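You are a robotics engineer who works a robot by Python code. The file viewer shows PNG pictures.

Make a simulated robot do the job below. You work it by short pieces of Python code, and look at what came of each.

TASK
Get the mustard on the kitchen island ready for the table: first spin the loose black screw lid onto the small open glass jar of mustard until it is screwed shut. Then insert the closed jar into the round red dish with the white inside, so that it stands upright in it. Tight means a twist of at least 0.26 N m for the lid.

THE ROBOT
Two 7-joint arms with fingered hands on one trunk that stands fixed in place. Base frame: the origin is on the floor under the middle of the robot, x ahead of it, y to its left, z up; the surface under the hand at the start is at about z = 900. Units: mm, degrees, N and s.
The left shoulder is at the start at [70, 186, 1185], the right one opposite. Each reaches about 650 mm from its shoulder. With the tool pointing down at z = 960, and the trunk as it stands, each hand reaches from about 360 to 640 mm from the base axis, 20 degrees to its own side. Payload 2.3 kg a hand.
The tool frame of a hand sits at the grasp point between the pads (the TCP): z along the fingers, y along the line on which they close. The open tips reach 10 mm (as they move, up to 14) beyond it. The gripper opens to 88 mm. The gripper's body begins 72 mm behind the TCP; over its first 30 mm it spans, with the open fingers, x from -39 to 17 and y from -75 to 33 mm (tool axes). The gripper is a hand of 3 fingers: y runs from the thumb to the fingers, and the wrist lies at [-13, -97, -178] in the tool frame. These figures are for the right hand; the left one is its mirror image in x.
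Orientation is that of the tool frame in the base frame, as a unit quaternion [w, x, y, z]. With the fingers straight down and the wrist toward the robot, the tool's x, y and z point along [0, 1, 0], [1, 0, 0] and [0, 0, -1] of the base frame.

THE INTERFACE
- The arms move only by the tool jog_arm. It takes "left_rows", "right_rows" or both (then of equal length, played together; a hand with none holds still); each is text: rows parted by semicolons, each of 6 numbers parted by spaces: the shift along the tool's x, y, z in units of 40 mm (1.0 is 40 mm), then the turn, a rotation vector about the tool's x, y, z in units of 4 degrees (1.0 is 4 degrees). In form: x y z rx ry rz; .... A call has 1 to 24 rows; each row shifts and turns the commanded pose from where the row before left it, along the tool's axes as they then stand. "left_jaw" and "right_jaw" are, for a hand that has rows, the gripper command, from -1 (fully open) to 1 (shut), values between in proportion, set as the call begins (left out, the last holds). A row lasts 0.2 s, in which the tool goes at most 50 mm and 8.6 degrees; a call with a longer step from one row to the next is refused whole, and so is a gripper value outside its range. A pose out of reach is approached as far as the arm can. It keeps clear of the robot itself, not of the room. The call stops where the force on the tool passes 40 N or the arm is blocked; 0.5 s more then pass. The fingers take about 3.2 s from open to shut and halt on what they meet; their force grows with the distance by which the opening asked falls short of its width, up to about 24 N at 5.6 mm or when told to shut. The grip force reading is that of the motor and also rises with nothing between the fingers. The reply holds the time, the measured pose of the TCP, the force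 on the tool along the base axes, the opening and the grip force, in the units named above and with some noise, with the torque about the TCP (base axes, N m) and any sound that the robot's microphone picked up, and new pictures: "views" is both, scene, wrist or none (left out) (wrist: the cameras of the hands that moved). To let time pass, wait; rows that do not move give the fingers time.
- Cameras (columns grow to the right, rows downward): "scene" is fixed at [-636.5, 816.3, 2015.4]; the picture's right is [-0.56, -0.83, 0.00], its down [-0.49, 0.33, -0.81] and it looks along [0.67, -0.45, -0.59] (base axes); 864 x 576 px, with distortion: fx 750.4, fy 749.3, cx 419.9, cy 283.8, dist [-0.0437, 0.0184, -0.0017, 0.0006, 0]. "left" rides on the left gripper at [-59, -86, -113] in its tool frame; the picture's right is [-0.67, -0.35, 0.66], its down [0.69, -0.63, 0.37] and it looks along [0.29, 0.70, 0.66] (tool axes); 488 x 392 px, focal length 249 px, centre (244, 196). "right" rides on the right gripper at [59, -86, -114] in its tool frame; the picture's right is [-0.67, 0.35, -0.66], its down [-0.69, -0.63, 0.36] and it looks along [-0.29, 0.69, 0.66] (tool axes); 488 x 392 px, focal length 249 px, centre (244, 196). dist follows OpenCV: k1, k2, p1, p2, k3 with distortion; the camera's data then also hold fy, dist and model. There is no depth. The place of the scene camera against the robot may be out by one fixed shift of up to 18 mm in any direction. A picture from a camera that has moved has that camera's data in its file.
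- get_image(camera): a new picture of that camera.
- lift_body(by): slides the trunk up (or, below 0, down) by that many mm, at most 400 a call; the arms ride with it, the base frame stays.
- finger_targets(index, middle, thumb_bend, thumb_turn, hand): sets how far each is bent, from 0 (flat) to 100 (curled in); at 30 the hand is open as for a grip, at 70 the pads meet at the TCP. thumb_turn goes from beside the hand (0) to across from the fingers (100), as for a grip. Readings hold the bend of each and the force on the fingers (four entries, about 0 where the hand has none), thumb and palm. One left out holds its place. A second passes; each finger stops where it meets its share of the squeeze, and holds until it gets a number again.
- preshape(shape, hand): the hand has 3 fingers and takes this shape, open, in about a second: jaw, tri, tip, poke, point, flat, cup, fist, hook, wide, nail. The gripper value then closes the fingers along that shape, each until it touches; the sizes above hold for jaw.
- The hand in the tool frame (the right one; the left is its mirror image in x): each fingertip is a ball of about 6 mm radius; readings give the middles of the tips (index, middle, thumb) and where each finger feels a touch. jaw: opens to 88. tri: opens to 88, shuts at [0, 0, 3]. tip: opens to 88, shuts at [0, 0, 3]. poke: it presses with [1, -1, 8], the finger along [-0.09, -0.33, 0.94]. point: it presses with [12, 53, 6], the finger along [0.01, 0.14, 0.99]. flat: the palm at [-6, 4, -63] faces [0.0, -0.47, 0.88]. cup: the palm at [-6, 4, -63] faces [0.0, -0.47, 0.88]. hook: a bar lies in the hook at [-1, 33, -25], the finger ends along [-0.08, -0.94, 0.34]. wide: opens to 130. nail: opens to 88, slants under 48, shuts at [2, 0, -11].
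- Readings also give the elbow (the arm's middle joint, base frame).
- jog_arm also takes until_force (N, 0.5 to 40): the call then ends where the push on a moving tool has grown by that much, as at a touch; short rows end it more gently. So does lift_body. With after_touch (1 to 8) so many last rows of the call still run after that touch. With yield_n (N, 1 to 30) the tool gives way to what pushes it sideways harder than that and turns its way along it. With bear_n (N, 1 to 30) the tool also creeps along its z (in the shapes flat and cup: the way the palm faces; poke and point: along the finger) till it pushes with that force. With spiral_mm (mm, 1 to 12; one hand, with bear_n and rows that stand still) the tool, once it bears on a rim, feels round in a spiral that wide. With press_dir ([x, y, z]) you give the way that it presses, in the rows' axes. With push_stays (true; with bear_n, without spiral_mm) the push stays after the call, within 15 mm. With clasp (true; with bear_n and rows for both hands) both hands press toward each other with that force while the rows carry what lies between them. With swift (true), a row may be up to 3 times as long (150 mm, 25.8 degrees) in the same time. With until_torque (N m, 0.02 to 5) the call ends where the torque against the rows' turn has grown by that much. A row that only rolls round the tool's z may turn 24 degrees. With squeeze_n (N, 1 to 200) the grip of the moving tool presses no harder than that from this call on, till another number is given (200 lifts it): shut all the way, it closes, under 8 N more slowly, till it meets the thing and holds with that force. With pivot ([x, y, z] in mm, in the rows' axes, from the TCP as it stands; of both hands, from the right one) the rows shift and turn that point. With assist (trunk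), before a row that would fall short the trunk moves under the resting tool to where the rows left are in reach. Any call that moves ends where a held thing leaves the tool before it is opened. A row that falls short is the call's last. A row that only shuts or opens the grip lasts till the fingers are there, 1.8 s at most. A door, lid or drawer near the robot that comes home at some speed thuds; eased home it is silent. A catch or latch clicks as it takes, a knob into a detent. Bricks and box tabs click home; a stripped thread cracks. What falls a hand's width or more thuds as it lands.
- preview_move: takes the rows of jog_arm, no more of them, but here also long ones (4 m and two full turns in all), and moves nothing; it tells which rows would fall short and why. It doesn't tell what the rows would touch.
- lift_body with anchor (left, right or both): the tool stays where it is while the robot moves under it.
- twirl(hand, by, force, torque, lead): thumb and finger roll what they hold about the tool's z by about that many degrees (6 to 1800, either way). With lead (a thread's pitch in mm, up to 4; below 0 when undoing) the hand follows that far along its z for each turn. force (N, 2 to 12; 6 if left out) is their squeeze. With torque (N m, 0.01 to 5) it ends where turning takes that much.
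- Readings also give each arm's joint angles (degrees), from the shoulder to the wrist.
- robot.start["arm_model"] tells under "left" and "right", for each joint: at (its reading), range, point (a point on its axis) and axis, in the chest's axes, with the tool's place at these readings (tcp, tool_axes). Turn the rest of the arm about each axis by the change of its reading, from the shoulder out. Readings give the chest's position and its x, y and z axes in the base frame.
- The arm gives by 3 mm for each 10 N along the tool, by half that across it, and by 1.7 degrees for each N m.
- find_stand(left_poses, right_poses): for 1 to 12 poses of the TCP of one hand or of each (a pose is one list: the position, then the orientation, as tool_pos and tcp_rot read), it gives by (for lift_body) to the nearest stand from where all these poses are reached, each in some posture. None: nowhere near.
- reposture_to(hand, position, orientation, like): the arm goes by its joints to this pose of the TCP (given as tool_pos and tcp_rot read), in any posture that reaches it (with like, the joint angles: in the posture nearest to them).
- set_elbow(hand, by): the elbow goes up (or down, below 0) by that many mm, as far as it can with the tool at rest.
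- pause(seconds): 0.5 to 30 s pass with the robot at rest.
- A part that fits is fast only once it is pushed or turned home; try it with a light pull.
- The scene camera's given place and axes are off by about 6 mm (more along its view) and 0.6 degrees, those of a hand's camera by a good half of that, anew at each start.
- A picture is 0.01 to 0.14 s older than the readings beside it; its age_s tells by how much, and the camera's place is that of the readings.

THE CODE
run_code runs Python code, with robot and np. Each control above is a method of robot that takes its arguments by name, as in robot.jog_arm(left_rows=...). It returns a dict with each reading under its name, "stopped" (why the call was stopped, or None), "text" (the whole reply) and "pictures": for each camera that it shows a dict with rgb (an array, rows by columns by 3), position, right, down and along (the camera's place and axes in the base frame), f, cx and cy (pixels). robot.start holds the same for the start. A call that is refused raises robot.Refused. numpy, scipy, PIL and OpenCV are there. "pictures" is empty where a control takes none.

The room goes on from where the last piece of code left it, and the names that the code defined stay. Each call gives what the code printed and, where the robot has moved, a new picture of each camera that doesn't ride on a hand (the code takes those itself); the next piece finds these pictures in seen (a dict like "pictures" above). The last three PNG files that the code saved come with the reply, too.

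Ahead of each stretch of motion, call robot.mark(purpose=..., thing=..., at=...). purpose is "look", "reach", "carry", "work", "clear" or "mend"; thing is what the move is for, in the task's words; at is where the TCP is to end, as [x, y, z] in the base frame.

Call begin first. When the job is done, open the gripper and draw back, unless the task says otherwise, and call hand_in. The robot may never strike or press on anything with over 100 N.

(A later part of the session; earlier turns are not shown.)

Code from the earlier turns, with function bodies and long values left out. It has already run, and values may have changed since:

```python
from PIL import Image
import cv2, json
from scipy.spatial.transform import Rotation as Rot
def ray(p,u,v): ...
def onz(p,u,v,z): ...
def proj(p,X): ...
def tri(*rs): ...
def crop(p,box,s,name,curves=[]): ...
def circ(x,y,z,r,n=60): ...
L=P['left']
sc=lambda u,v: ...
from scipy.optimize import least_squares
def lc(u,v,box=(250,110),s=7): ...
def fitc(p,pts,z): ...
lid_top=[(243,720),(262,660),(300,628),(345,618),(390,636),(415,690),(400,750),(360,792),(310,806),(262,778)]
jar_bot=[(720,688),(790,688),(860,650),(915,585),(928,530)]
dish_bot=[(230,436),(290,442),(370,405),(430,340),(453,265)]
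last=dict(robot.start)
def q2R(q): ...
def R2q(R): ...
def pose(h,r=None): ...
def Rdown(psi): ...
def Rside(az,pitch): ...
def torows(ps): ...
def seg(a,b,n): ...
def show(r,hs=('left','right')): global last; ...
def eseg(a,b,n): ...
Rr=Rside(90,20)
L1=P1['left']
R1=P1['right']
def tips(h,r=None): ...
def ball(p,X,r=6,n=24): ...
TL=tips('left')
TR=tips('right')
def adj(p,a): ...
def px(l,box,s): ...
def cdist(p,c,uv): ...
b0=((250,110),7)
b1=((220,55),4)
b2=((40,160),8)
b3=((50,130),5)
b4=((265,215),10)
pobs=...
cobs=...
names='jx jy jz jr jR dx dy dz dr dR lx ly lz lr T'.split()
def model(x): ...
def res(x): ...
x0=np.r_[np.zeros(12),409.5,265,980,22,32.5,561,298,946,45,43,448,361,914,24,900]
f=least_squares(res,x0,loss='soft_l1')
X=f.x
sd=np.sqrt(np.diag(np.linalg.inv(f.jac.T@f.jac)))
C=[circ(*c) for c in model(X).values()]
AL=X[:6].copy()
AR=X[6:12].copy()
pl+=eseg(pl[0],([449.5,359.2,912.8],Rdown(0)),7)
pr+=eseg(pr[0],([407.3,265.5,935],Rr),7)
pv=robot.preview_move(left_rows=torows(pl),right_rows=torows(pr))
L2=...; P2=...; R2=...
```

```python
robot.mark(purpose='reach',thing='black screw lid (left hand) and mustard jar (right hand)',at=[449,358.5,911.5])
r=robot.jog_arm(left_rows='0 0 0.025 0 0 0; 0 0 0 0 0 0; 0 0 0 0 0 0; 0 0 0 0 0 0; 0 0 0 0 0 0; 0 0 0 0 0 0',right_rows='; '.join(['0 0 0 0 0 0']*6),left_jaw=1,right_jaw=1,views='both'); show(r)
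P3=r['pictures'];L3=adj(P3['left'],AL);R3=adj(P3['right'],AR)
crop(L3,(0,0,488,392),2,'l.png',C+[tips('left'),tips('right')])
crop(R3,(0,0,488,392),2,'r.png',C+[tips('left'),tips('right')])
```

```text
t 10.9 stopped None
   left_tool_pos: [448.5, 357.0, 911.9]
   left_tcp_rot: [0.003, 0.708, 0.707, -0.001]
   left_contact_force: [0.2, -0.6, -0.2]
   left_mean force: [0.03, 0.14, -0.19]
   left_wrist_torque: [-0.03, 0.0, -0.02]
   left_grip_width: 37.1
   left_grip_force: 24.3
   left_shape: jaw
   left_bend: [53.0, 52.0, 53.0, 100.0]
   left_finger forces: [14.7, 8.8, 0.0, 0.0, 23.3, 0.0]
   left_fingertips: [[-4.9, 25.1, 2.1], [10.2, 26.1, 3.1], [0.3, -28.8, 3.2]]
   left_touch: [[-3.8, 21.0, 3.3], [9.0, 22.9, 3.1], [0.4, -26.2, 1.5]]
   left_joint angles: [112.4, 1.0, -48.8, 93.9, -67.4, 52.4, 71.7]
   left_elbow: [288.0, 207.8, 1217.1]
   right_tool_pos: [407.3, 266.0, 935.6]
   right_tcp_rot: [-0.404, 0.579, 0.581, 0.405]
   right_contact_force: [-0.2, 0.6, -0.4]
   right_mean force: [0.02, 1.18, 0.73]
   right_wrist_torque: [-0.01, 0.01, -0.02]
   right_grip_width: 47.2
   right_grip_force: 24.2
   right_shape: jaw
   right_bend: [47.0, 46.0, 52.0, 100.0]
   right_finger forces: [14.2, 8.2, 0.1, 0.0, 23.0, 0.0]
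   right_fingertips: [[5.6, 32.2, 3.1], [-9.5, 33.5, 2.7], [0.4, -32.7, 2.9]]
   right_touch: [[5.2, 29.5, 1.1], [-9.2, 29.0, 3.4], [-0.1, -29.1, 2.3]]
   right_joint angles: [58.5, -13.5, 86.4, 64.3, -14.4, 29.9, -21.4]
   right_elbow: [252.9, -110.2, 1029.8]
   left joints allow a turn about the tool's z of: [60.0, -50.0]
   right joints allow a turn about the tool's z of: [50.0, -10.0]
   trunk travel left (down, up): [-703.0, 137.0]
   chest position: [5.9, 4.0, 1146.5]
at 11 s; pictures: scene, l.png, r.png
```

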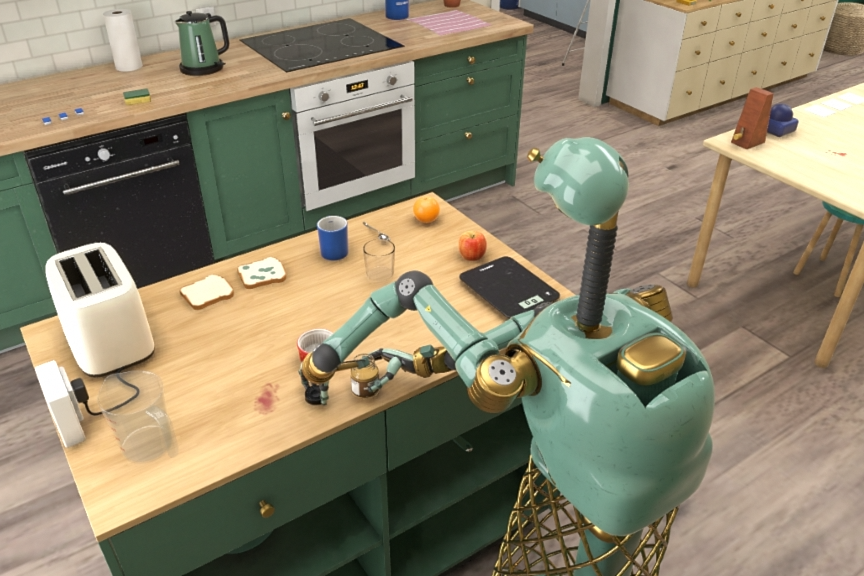

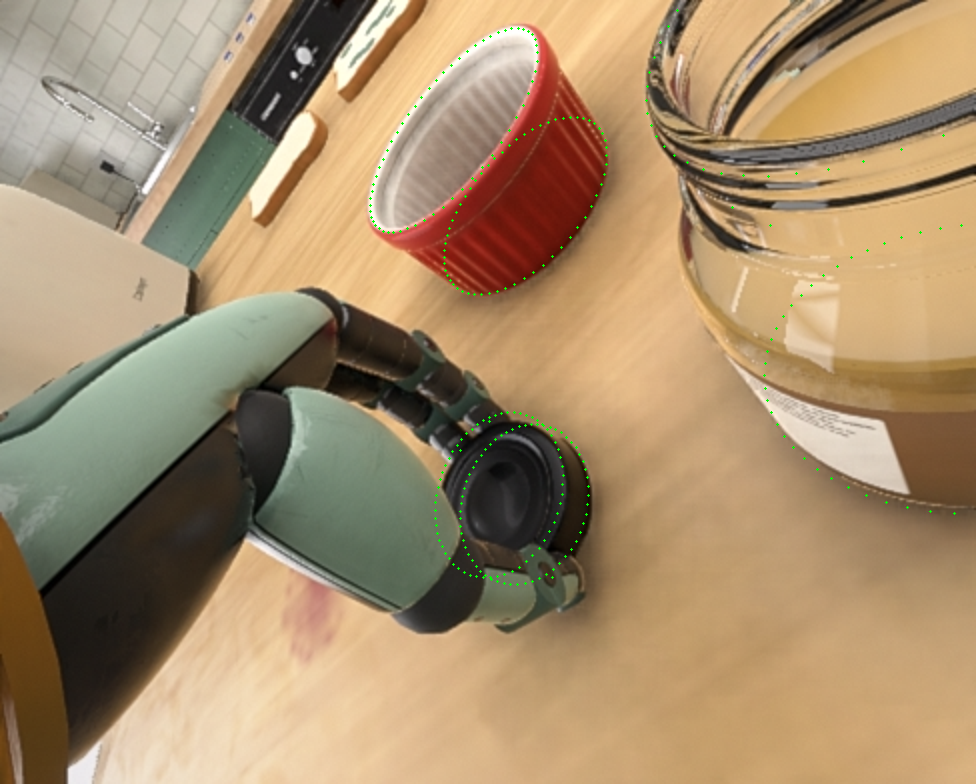

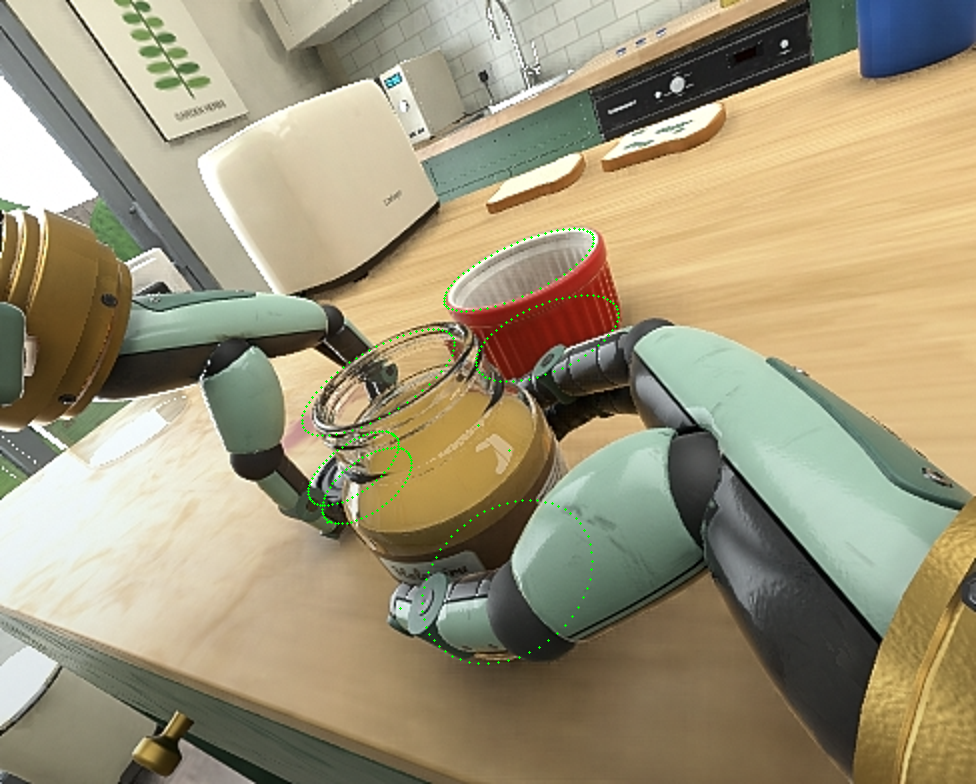

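```python
p0,R0=pose('left')
def lidtcp(c,psi,z,off=(1.0,-2.0)):
    R=Rdown(psi); return np.array([c[0],c[1],z])-R@np.array([off[0],off[1],0]),R
J=np.array([408.3,264.3])
for psi0 in [30,20,10]:
    g=lidtcp(J,psi0,1006)
    fr=[(0,12),(0.02,35),(0.08,62),(0.2,86),(0.42,100),(0.68,103),(0.9,99),(1,g[0][2]-p0[2])]
    pl=[(p0,R0)]+[(np.r_[p0[:2]+(g[0][:2]-p0[:2])*a,p0[2]+h],Rdown(psi0*(i+1)/8)) for i,(a,h) in enumerate(fr)]
    ex=[lidtcp(J,psi0,990)]+[lidtcp(J,psi0-12*k,990) for k in range(1,15)]
    print(psi0,robot.preview_move(left_rows=torows(pl+ex))['text'])
```

```text
30 every row is in reach
left fingertips at the last pose, as now bent (base frame): [[384.0, 252.0, 986.0], [393.0, 240.0, 986.0], [427.0, 284.0, 986.0]]
20 every row is in reach
left fingertips at the last pose, as now bent (base frame): [[382.0, 256.0, 986.0], [389.0, 243.0, 986.0], [430.0, 280.0, 986.0]]
10 left hand would fall short: row 23 (row 23: joint 5, 6 at its end (1 is at the shoulder); short by 1.0 mm and 9.0 degrees; the last pose is in reach with the trunk moved by 50.0 mm; with assist the robot looks for a place from which the rows are in reach)
left fingertips at the last pose, as now bent (base frame): [[381.0, 261.0, 986.0], [385.0, 247.0, 986.0], [433.0, 276.0, 986.0]]
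at 11 s; pictures: scene
```

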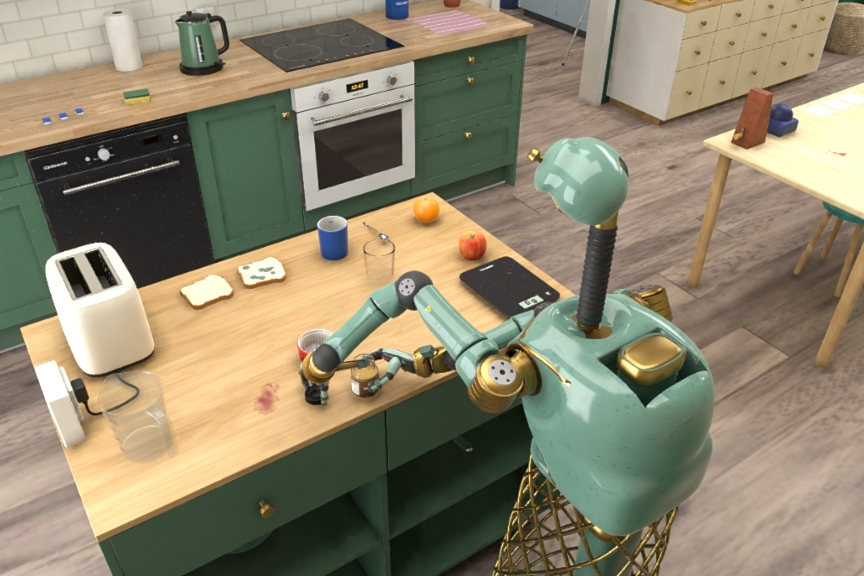

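```python
psi0=30; g=lidtcp(J,psi0,1006)
fr=[(0,12),(0.02,35),(0.08,62),(0.2,86),(0.42,100),(0.68,103),(0.9,99),(1,g[0][2]-p0[2])]
pl=[(p0,R0)]+[(np.r_[p0[:2]+(g[0][:2]-p0[:2])*a,p0[2]+h],Rdown(psi0*b)) for b,(a,h) in zip([0,.08,.22,.4,.58,.76,.92,1],fr)]
robot.mark(purpose='carry',thing='black screw lid',at=[float(g[0][0]),float(g[0][1]),990])
r=robot.jog_arm(left_rows=torows(pl),views='none'); show(r)
def snap(n=6):
    # average several still pictures and readings
    out={};rs=[]
    for c,A in [('left',AL),('right',AR)]:
        ps=[]
        for i in range(n):
            r=robot.get_image(camera=c); ps.append(r['pictures'][c]); rs.append(r)
        q=dict(ps[-1])
        for k in ['position','right','down','along']: q[k]=np.mean([p[k] for p in ps],0)
        q['rgb']=np.mean([p['rgb'] for p in ps],0).astype(np.uint8)
        out[c]=adj(q,A); out[c+'_raw']=q
        out[c+'_sd']=np.std([p['position'] for p in ps],0)
    return out
Q4=snap(3);print(Q4['left_sd'],Q4['right_sd'])
def lidc(zt,r=24.3,off=(1.0,-2.0)):
    p,R=pose('left'); return p+circ(off[0],off[1],zt,r)@R.T
C=[circ(*J,984.8,21.2),lidc(-0.5),lidc(11.7,24.7)]
crop(Q4['left'],(200,170,340,320),7,'l.png',C)
crop(Q4['right'],(100,90,280,270),6,'r.png',C)
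```

```text
t 14.5 stopped None
   left_tool_pos: [410.3, 265.3, 1004.8]
   left_tcp_rot: [0.0, 0.504, 0.864, -0.002]
   left_contact_force: [-0.5, 0.4, 0.1]
   left_wrist_torque: [0.01, 0.01, 0.02]
   left_grip_width: 36.3
   left_grip_force: 24.3
   left_shape: jaw
   left_bend: [53.0, 52.0, 55.0, 100.0]
   left_finger forces: [15.1, 9.5, 0.1, 0.1, 24.3, 0.0]
   left_fingertips: [[-4.9, 25.1, 2.1], [10.2, 26.1, 3.1], [0.3, -28.8, 3.2]]
   left_touch: [[-3.8, 22.2, 2.5], [8.4, 23.2, 2.7], [1.3, -25.8, 2.0]]
   left_joint angles: [152.9, -13.7, -20.2, 123.0, -83.8, 6.9, 109.4]
   left_elbow: [195.1, 144.4, 1330.7]
   right_tool_pos: [407.4, 265.7, 935.6]
   right_tcp_rot: [-0.404, 0.579, 0.581, 0.405]
   right_contact_force: [0.9, 1.4, 0.2]
   right_wrist_torque: [-0.03, 0.01, -0.01]
   right_grip_width: 46.8
   right_grip_force: 24.0
   right_shape: jaw
   right_bend: [47.0, 46.0, 52.0, 100.0]
   right_finger forces: [14.3, 8.5, 0.2, 0.0, 22.9, 0.0]
   right_fingertips: [[5.6, 32.2, 3.1], [-9.5, 33.5, 2.7], [0.4, -32.7, 2.9]]
   right_touch: [[4.9, 29.3, 1.5], [-8.8, 29.0, 2.7], [0.3, -29.5, 2.3]]
   right_joint angles: [58.5, -13.8, 86.3, 63.8, -14.3, 29.8, -21.4]
   right_elbow: [253.5, -109.7, 1032.1]
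   left joints allow a turn about the tool's z of: [0.0, -140.0]
   trunk travel left (down, up): [-703.0, 137.0]
   chest position: [6.5, 1.8, 1146.0]
[5.68434189e-14 0.00000000e+00 0.00000000e+00] [0.00000000e+00 2.84217094e-14 0.00000000e+00]
at 15 s; pictures: scene, l.png, r.png
```

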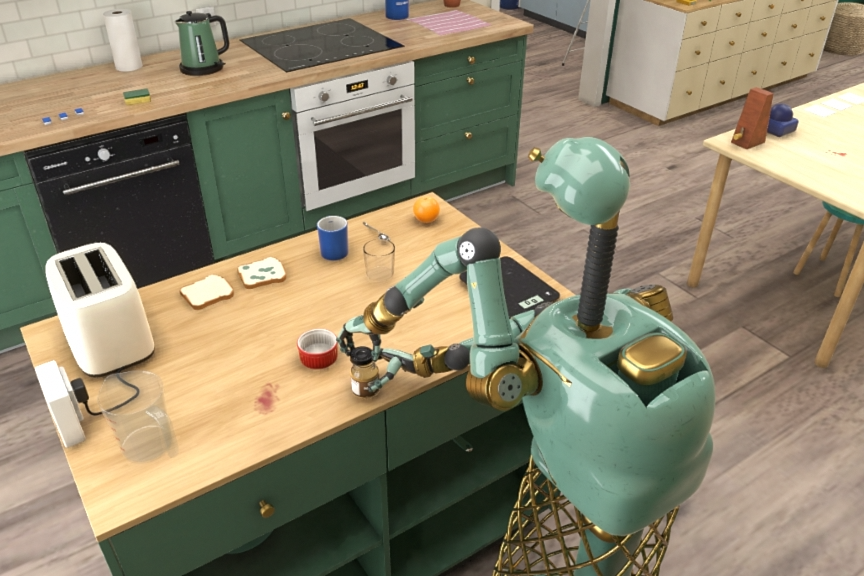

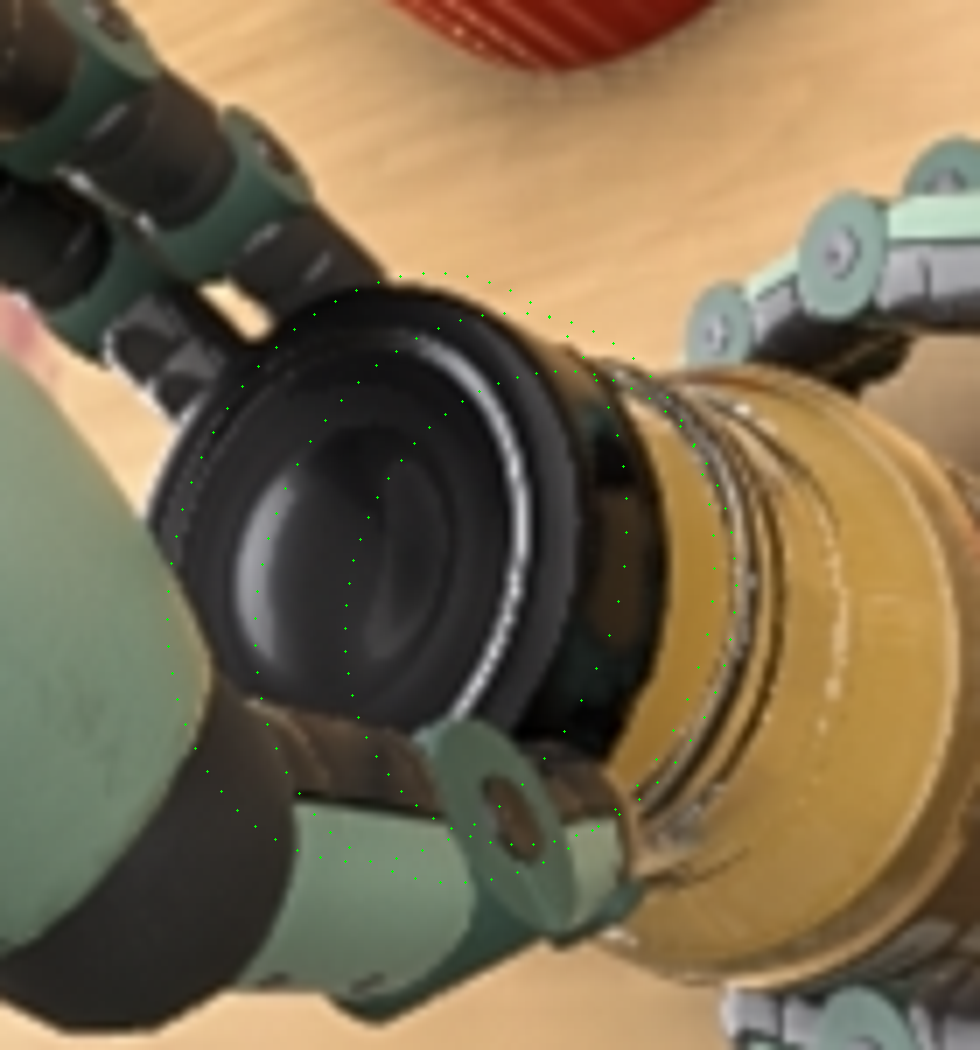

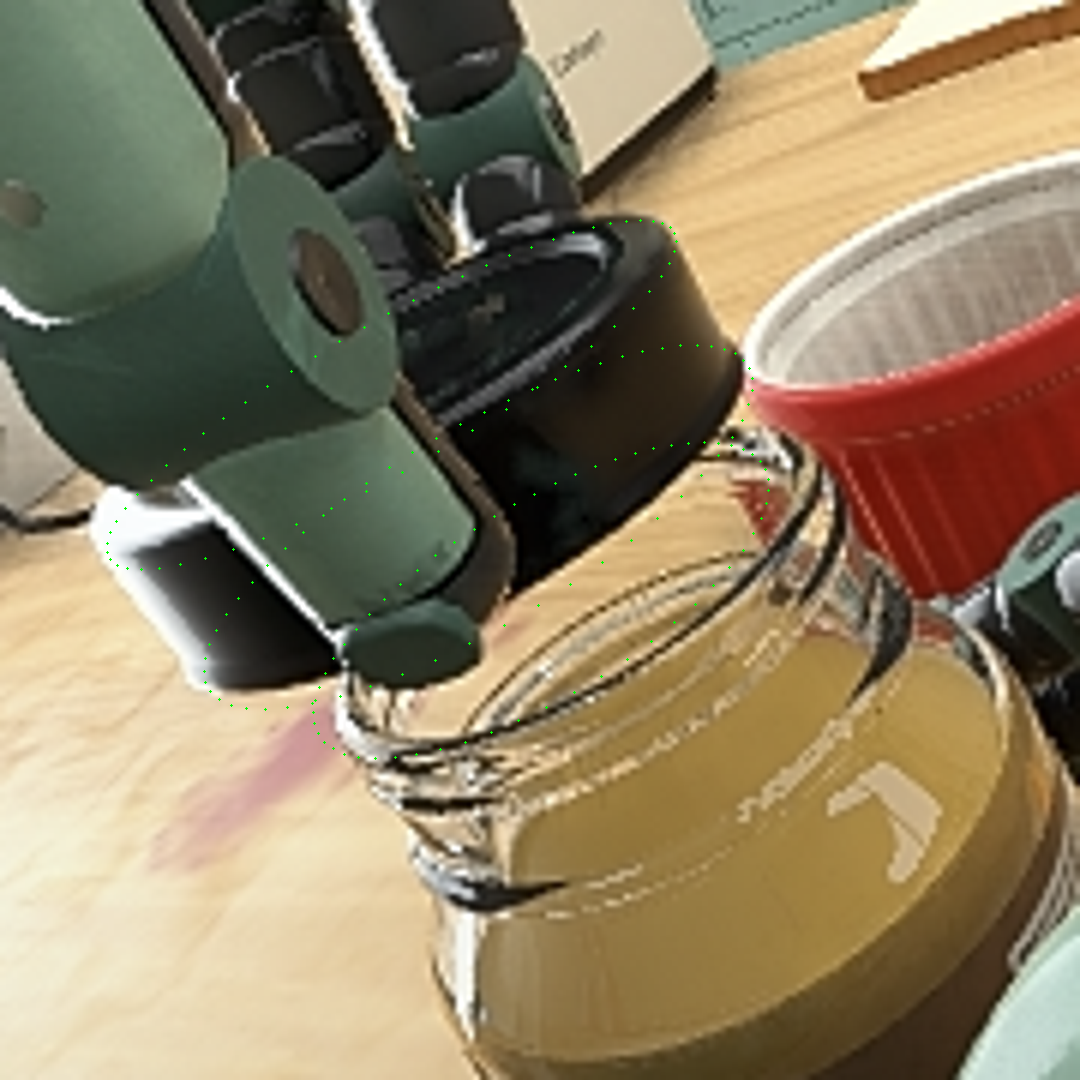

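```python
def crop(p,box,s,name,curves=[],gamma=1):
    im=np.array(Image.fromarray(p['rgb']).crop(box).resize(((box[2]-box[0])*s,(box[3]-box[1])*s),Image.BICUBIC))
    if gamma!=1: im=(255*(im/255.)**gamma).astype(np.uint8)
    cols=[(0,255,0),(255,0,255),(0,200,255),(255,0,0),(0,0,255),(255,255,0)]
    for i,C in enumerate(curves):
        uv=(proj(p,C)+0.5-np.array(box[:2]))*s-0.5
        for q in uv: cv2.circle(im,(int(round(q[0])),int(round(q[1]))),2,cols[i%6],-1)
    Image.fromarray(im).save(name)
crop(Q4['left'],(200,170,340,320),7,'l.png',C,0.6)
crop(Q4['right'],(100,90,280,270),6,'r.png',C,0.6)
crop(L3,(200,170,340,320),7,'l3.png',[],0.6)
p,R=pose('left'); print(R.T@(Q4['left_raw']['position']-p), R.T@Q4['left_raw']['along'])
p,R=pose('right'); print(R.T@(Q4['right_raw']['position']-p), R.T@Q4['right_raw']['along'])
print(Q4['right_raw']['position'],P3['right']['position'],P2['right']['position'])
print(robot.get_image(camera='left')['text'])
```

```text
[ -58.08052925  -85.60947871 -114.5881725 ] [0.28884358 0.693089   0.66042919]
[  56.56864805  -84.17531376 -113.29874055] [-0.28454926  0.6959151   0.65928333]
[ 323.1  178.8 1027.6] [ 323.   179.1 1027.5] [ 322.2  179.2 1028. ]
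taken
at 15 s; pictures: l.png, r.png, l3.png
```

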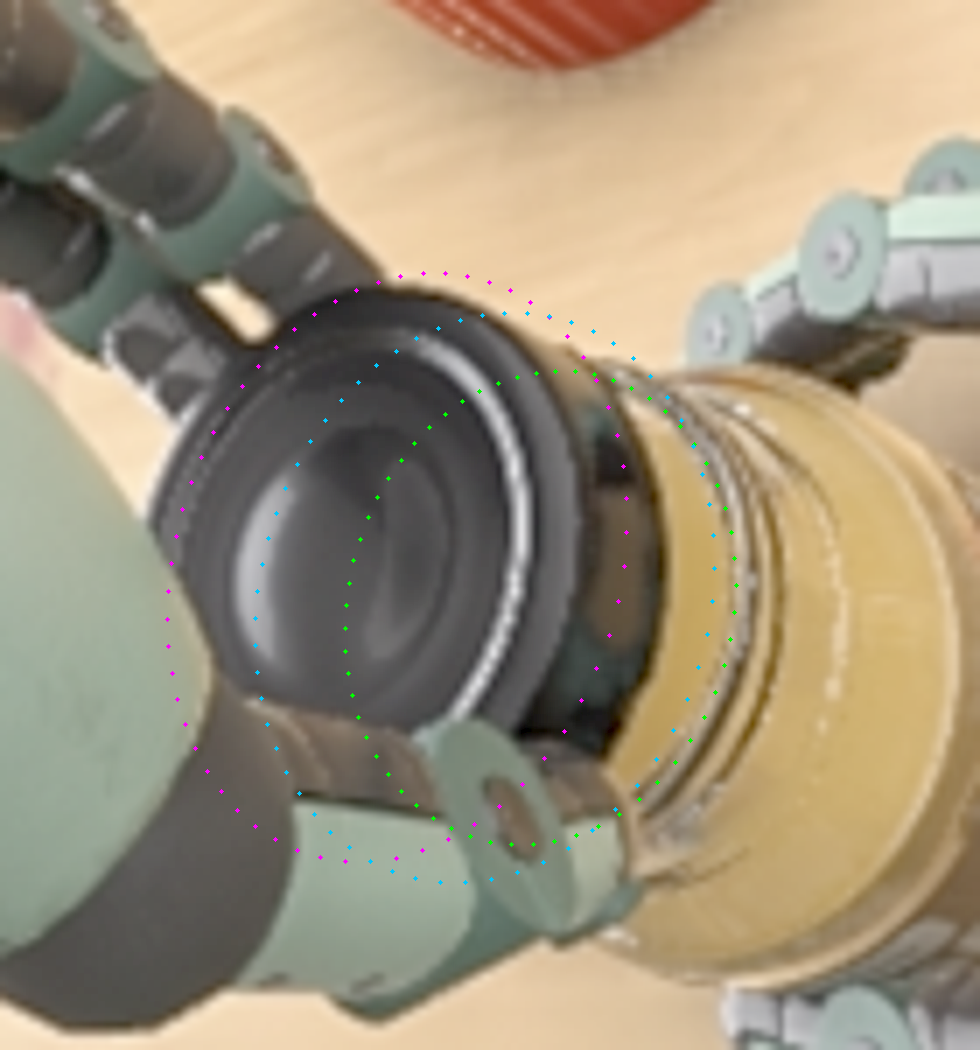

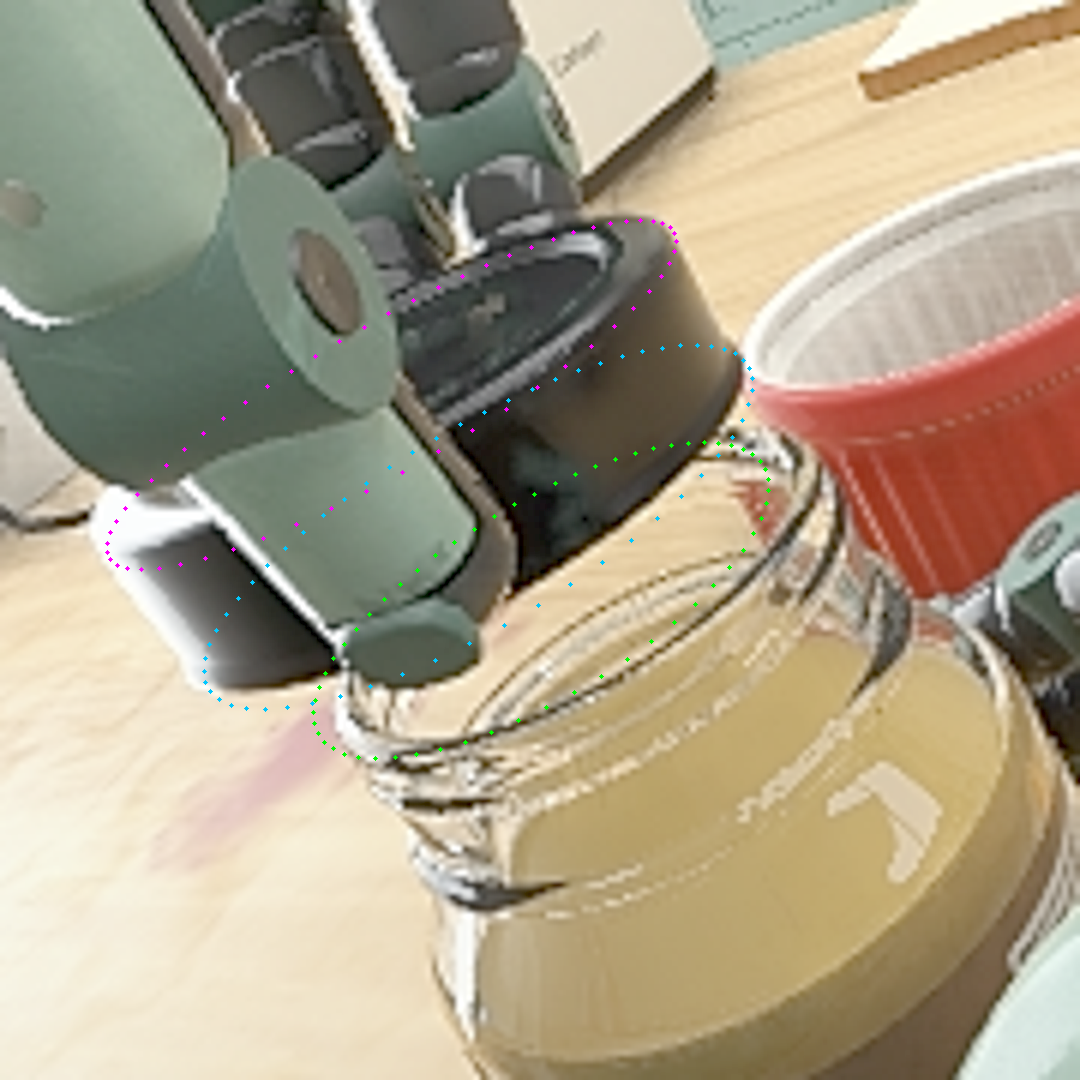

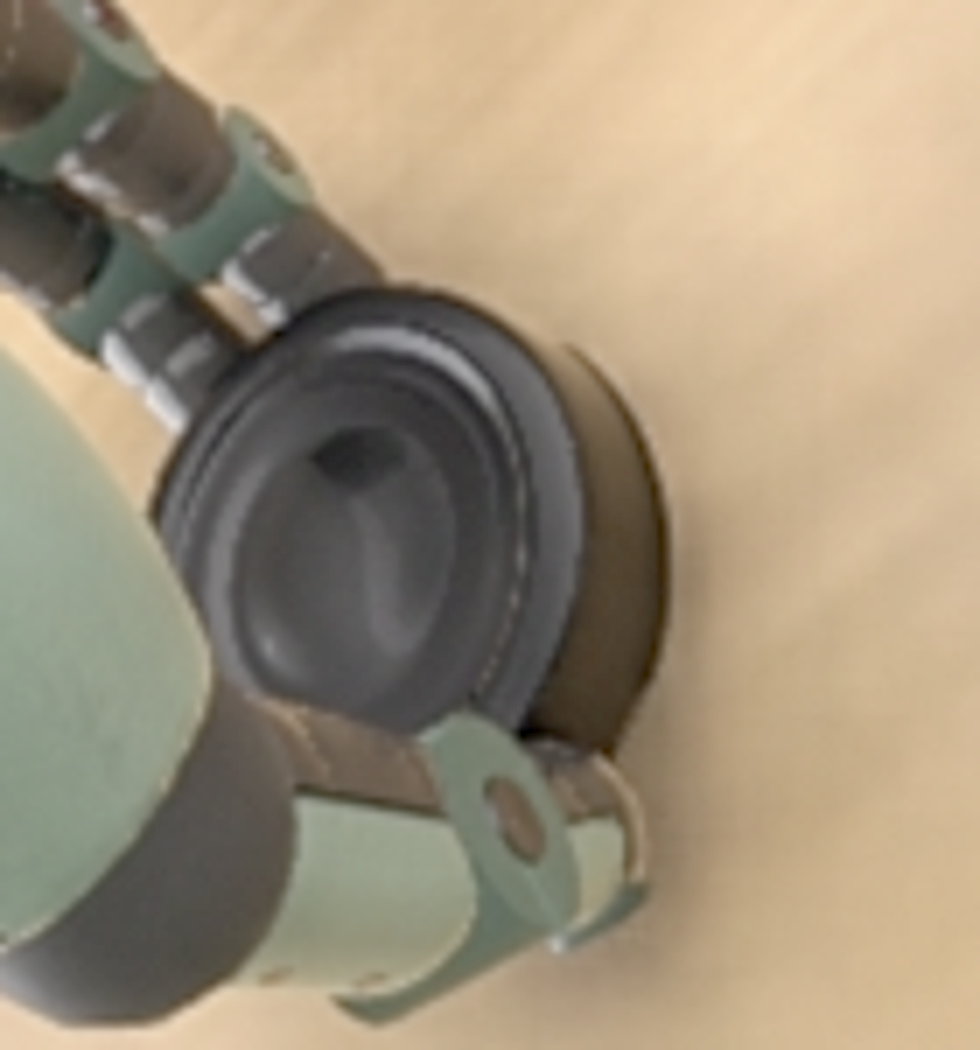

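```python
bl=((200,170),7);br=((100,90),6)
ob=[('left','lt',px([(150,510),(195,410),(270,335),(350,290),(420,287),(490,318),(550,385),(583,490),(572,610),(525,720)],*bl),1),
('left','lb',px([(600,372),(640,435),(667,530),(660,630),(640,700)],*bl),1),
('left','jt',px([(620,374),(680,410),(725,480),(747,570),(735,665),(700,745),(650,805)],*bl),1),
('right','lt',px([(92,530),(108,492),(400,297),(500,245),(600,215),(650,215),(673,240)],*br),1),
('right','lb',px([(193,675),(230,688),(320,680),(520,592),(620,522),(700,450),(745,385)],*br),1),
('right','jt',px([(347,715),(375,748),(430,752),(520,730),(620,682),(720,608),(790,530),(808,480),(780,445),(730,440)],*br),1)]
def m2(x): return dict(jt=(x[0],x[1],x[2],x[3]),lb=(x[4],x[5],x[6],x[7]+.5),lt=(x[4],x[5],x[6]+x[8],x[7]))
def r2(x):
    M=m2(x); cam={'left':adj(Q4['left'],np.r_[x[9:12],0,0,0]),'right':adj(Q4['right'],np.r_[x[12:15],0,0,0])}
    return np.concatenate([cdist(cam[c],M[k],uv)/s for c,k,uv,s in ob]+[x[9:15]/1.5,[(x[3]-21.2)/.3,(x[7]-24)/.5]])
f2=least_squares(r2,np.r_[408,264,985,21.2,408,264,994,24,12.5,np.zeros(6)]); Y=f2.x
print(Y.round(2),np.sqrt((f2.fun**2).mean())); print('jar-lid',(Y[:3]-Y[4:7]).round(2))
cov=np.linalg.inv(f2.jac.T@f2.jac); D=np.zeros((3,15));D[:,:3]=np.eye(3);D[:,4:7]=-np.eye(3);print(np.sqrt(np.diag(D@cov@D.T)))
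C=[circ(*c) for c in m2(Y).values()]
crop(adj(Q4['left'],np.r_[Y[9:12],0,0,0]),(200,170,340,320),7,'l.png',C,0.6)
crop(adj(Q4['right'],np.r_[Y[12:15],0,0,0]),(100,90,280,270),6,'r.png',C,0.6)
print(tips('right'))
```

```text
[ 4.0810e+02  2.6166e+02  9.8514e+02  2.1150e+01  4.0769e+02  2.6668e+02
  9.9497e+02  2.4170e+01  1.1710e+01  1.2000e+00 -4.7000e-01 -4.3000e-01
 -1.3100e+00  4.0000e-02  3.4000e-01] 0.5227798056849904
jar-lid [ 0.41 -5.03 -9.83]
[0.53967    0.61184396 0.46572328]
[[439.58089762 270.59273881 939.87328155]
 [440.92832018 265.00164093 925.84530675]
 [374.6975838  268.51017446 934.88243856]]
at 15 s; pictures: l.png, r.png
```

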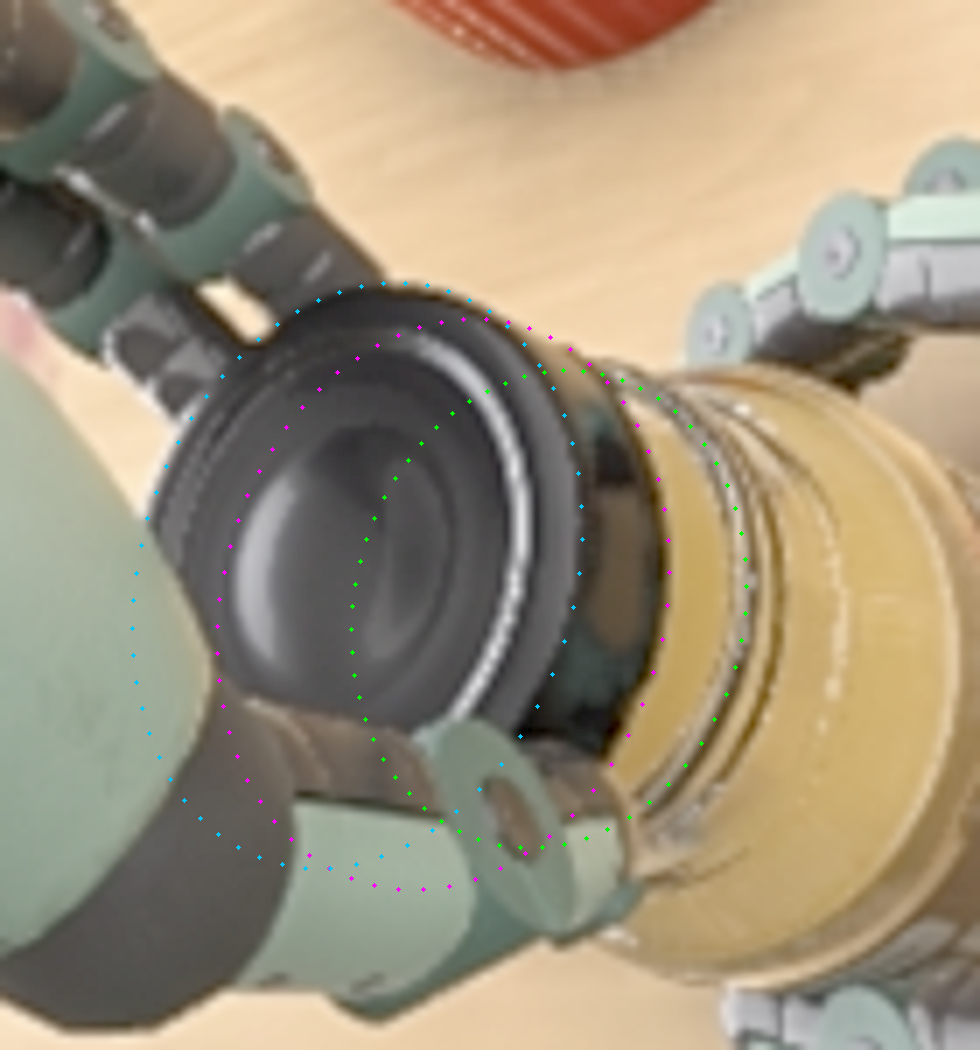

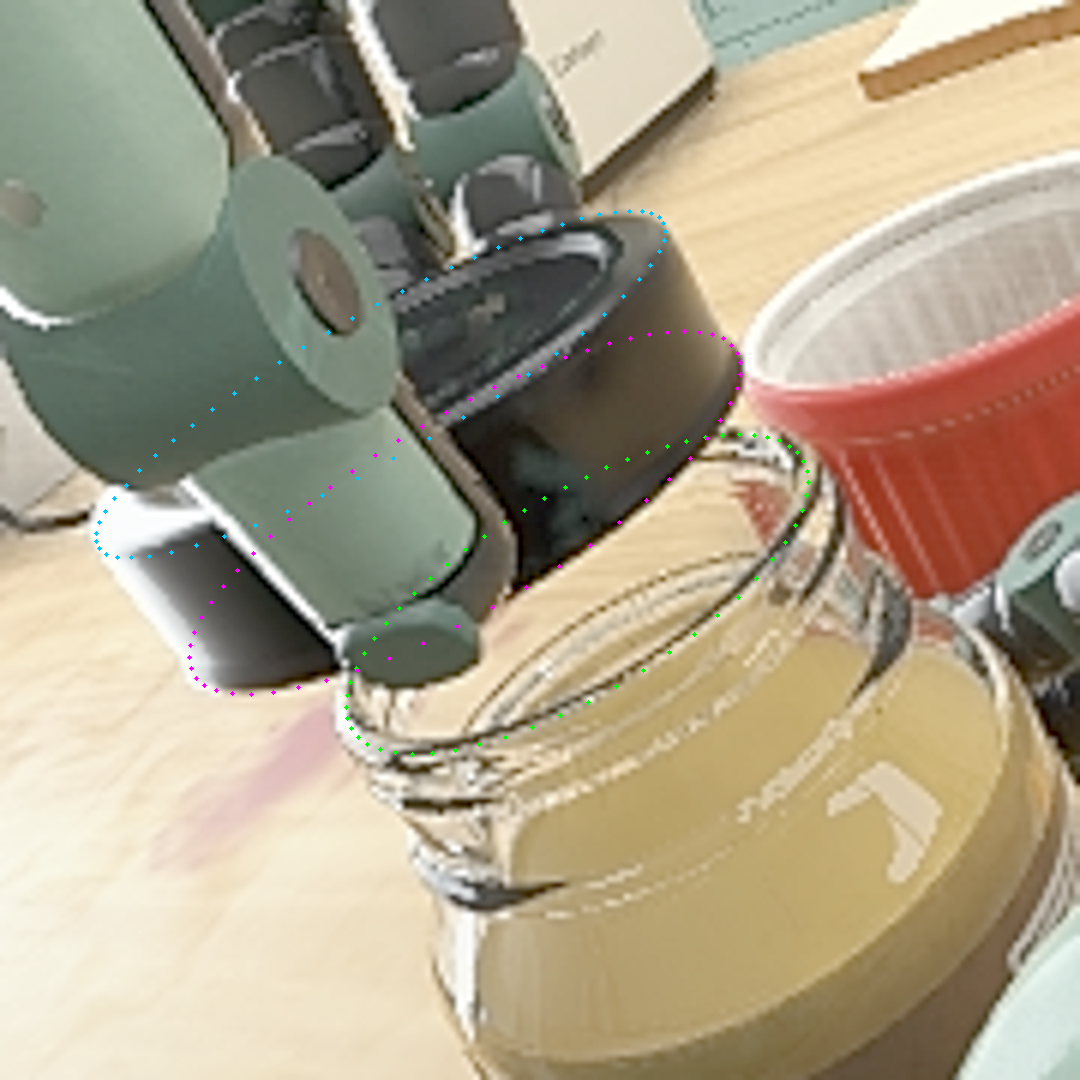

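```python
def shift(h,ds):
    p,R=pose(h); return '; '.join(' '.join('%.4f'%v for v in [*(R.T@np.array(d,float)/40),0,0,0]) for d in ds)
robot.mark(purpose='carry',thing='black screw lid',at=[410.5,260.5,990])
r=robot.jog_arm(left_rows=shift('left',[(0.3,-3.2,-3.5),(0.1,-1.8,-3.5)])); show(r,('left',))
Q5=snap(3)
Y5=Y.copy();Y5[4:7]+=[.4,-5,-7]
C=[circ(*c) for c in m2(Y5).values()]
crop(adj(Q5['left'],np.r_[Y[9:12],0,0,0]),(200,170,340,320),7,'l.png',C,0.6)
crop(adj(Q5['right'],np.r_[Y[12:15],0,0,0]),(100,90,280,270),6,'r.png',C,0.6)
```

```text
t 15.6 stopped None
   left_tool_pos: [410.7, 259.7, 998.9]
   left_tcp_rot: [0.0, 0.504, 0.864, -0.002]
   left_contact_force: [0.0, -0.1, 0.1]
   left_wrist_torque: [0.0, -0.03, 0.03]
   left_grip_width: 36.2
   left_grip_force: 24.2
   left_shape: jaw
   left_bend: [53.0, 51.0, 55.0, 100.0]
   left_finger forces: [15.0, 9.8, 0.1, 0.1, 23.8, 0.0]
   left_fingertips: [[-4.9, 25.1, 2.1], [8.4, 26.0, 1.5], [0.8, -29.2, 2.8]]
   left_touch: [[-4.9, 22.8, 3.1], [8.0, 22.7, 3.7], [0.9, -26.1, 1.5]]
   left_joint angles: [150.3, -18.1, -22.2, 123.5, -75.7, 10.9, 104.9]
   left_elbow: [196.3, 123.6, 1325.7]
   left joints allow a turn about the tool's z of: [0.0, 0.0]
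   trunk travel left (down, up): [-703.0, 137.0]
   chest position: [6.5, 1.7, 1145.9]
at 16 s; pictures: scene, l.png, r.png
```

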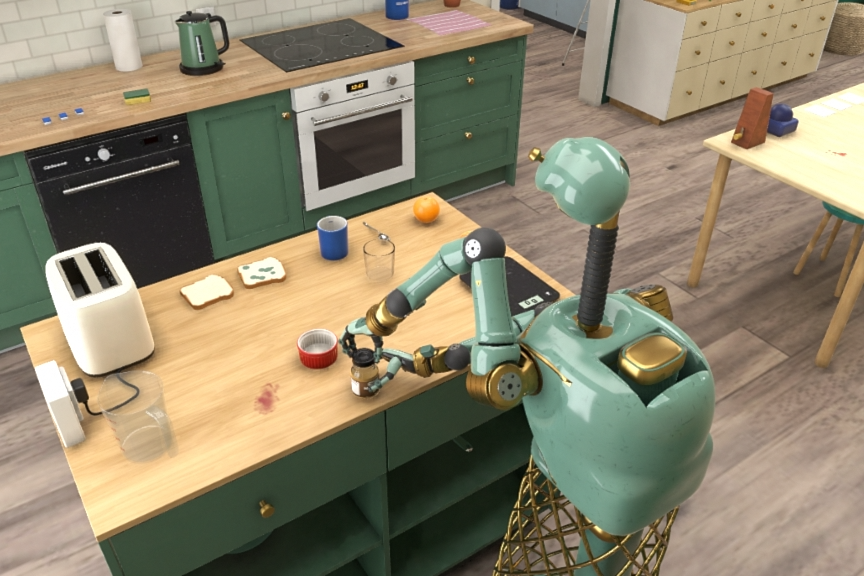

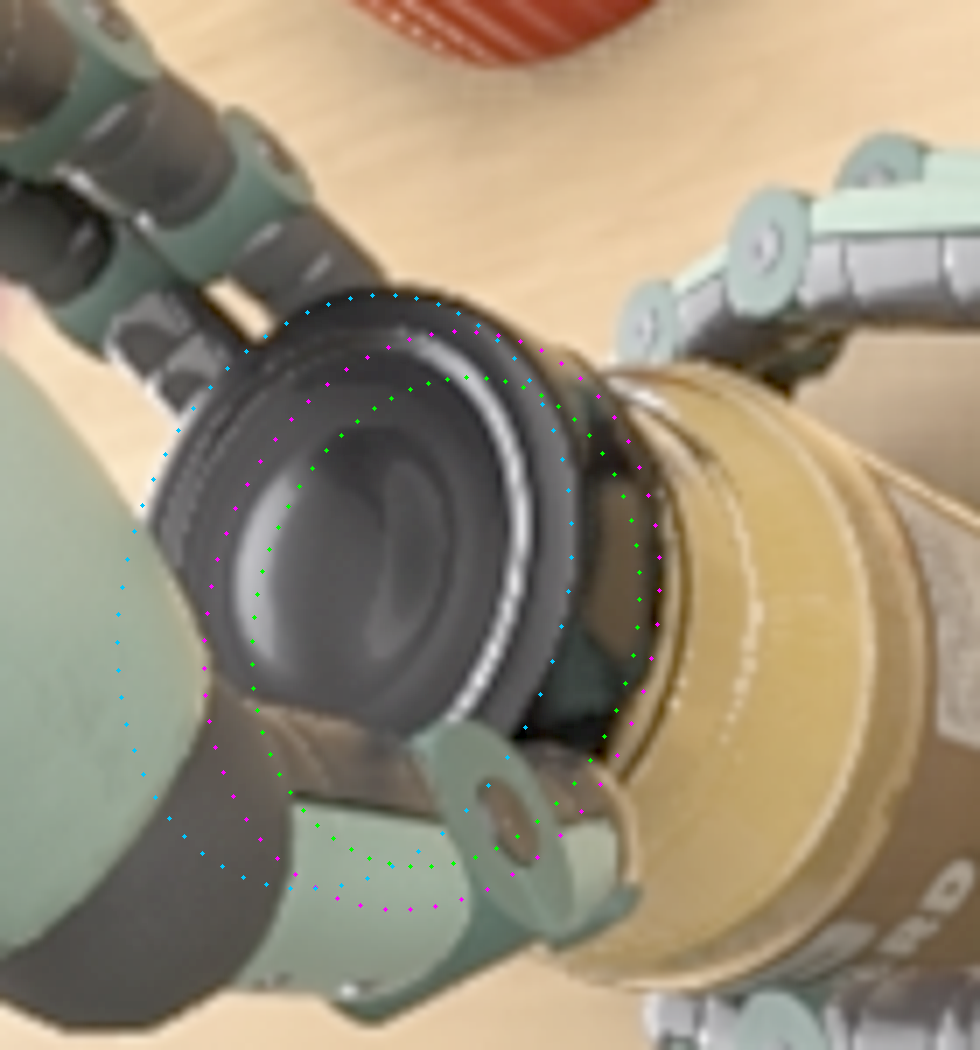

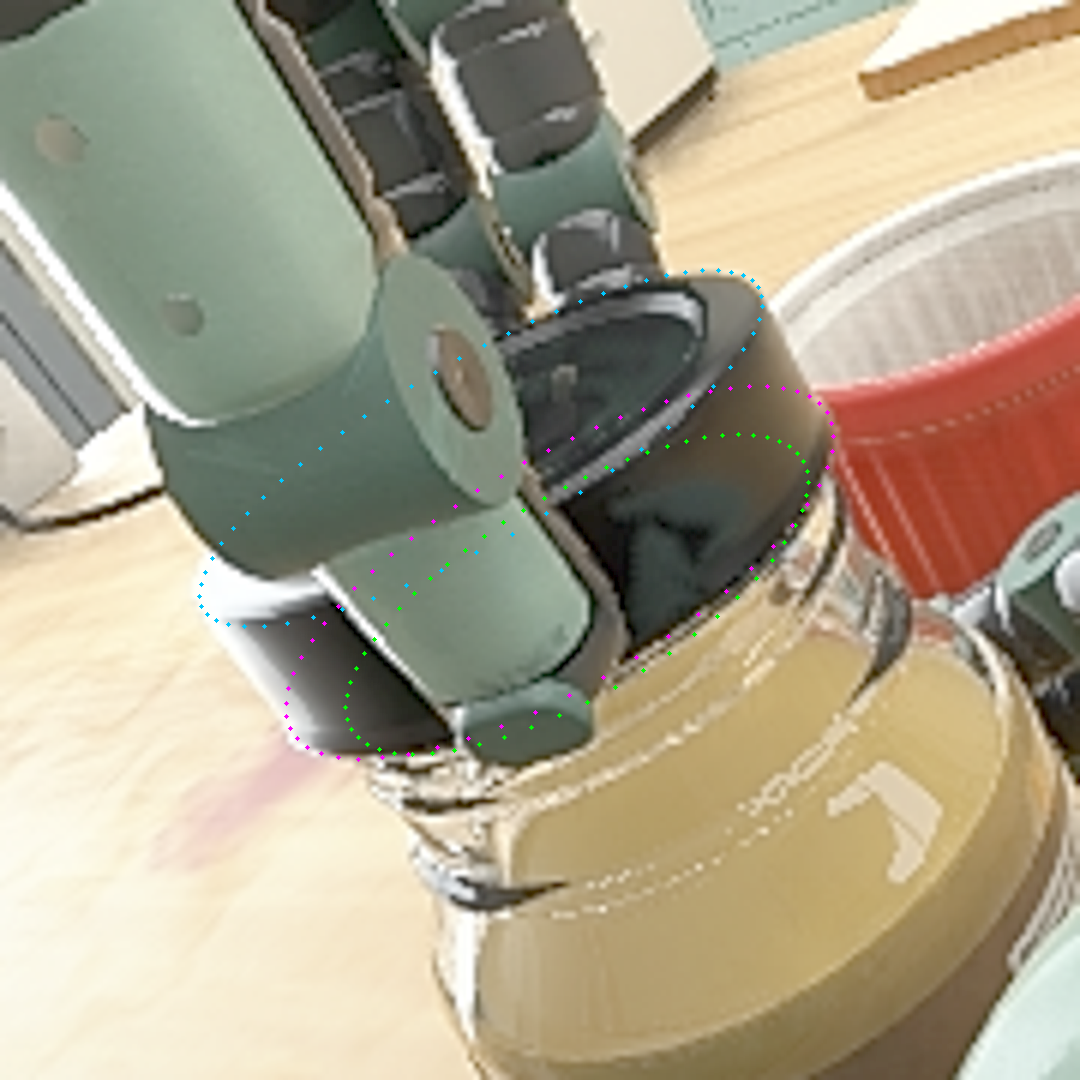

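```python
def rep(row,n): return '; '.join([row]*n)
for name,rows in [('down',rep('0 0 0.05 0 0 0',6)),
  ('down+turn8',rep('0 0 0.1 0 0 0',2)+'; '+rep('0 0 0 0 0 2',21)),
  ('down+turn12',rep('0 0 0.1 0 0 0',2)+'; '+rep('0 0 0 0 0 3',14)),
  ('turn',rep('0 0 0 0 0 2',21))]:
    print(name,robot.preview_move(left_rows=rows)['text'])
```

```text
down every row is in reach
left fingertips at the last pose, as now bent (base frame): [[435.0, 268.0, 983.0], [429.0, 281.0, 983.0], [385.0, 247.0, 983.0]]
down+turn8 every row is in reach
left fingertips at the last pose, as now bent (base frame): [[389.0, 247.0, 987.0], [397.0, 236.0, 987.0], [433.0, 279.0, 987.0]]
down+turn12 every row is in reach
left fingertips at the last pose, as now bent (base frame): [[389.0, 247.0, 987.0], [397.0, 236.0, 987.0], [433.0, 279.0, 987.0]]
turn every row is in reach
left fingertips at the last pose, as now bent (base frame): [[389.0, 247.0, 995.0], [397.0, 236.0, 995.0], [433.0, 279.0, 995.0]]
at 16 s; pictures: scene
```

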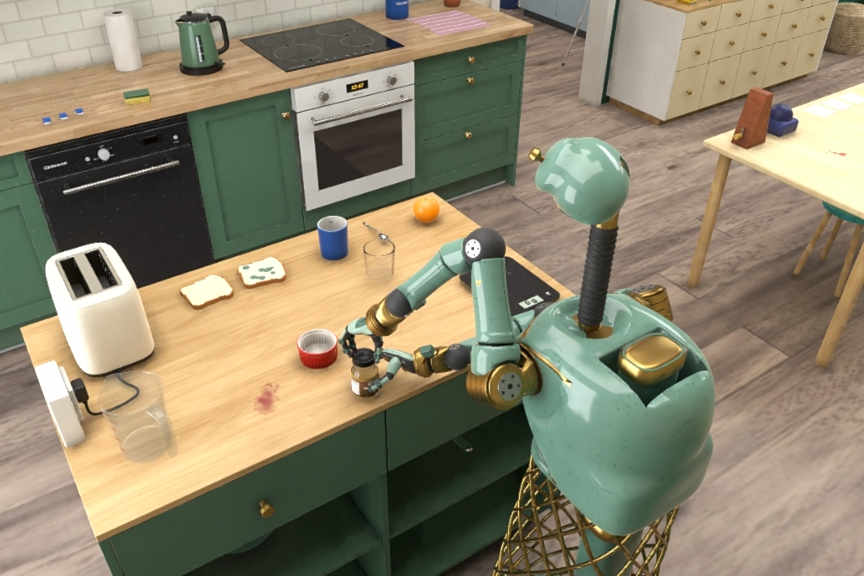

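```python
r=robot.jog_arm(left_rows=rep('0 0 0.04 0 0 0',9),until_force=3); show(r,('left',))
Q6=snap(3)
def pics(Q,C=[]):
    crop(adj(Q['left'],np.r_[Y[9:12],0,0,0]),(200,170,340,320),7,'l.png',C,0.6)
    crop(adj(Q['right'],np.r_[Y[12:15],0,0,0]),(100,90,280,270),6,'r.png',C,0.6)
zz=last['left_tool_pos'][2]-10.7
pics(Q6,[circ(Y[0],Y[1],zz,24.7),circ(Y[0],Y[1],zz+11.7,24.2)])
```

```text
t 18.4 stopped stopped in row 7 (left hand): the force on the tool changed by as much as was asked; the commanded pose now lies on the row's line, as far along as the tool got
   left_tool_pos: [410.2, 260.0, 989.1]
   left_tcp_rot: [0.001, 0.503, 0.864, -0.001]
   left_contact_force: [1.9, 0.0, 1.5]
   left_wrist_torque: [0.02, -0.07, -0.01]
   left_grip_width: 36.3
   left_grip_force: 23.3
   left_shape: jaw
   left_bend: [53.0, 52.0, 55.0, 100.0]
   left_finger forces: [16.4, 9.9, 0.0, 0.0, 24.3, 0.0]
   left_fingertips: [[-5.2, 24.9, 2.3], [8.3, 25.3, 2.8], [-0.8, -29.2, 3.2]]
   left_touch: [[-5.1, 21.8, 3.4], [7.5, 23.3, 3.4], [0.6, -25.2, 1.4]]
   left_joint angles: [151.0, -10.6, -16.8, 124.0, -27.3, 5.3, 52.9]
   left_elbow: [197.2, 148.7, 1330.1]
   left joints allow a turn about the tool's z of: [170.0, -10.0]
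   trunk travel left (down, up): [-703.0, 137.0]
   chest position: [6.1, 1.5, 1146.0]
   stopped in row 7 (left hand): the force on the tool changed by as much as was asked; the commanded pose now lies on the row's line, as far along as the tool got
at 18 s; pictures: scene, l.png, r.png
```

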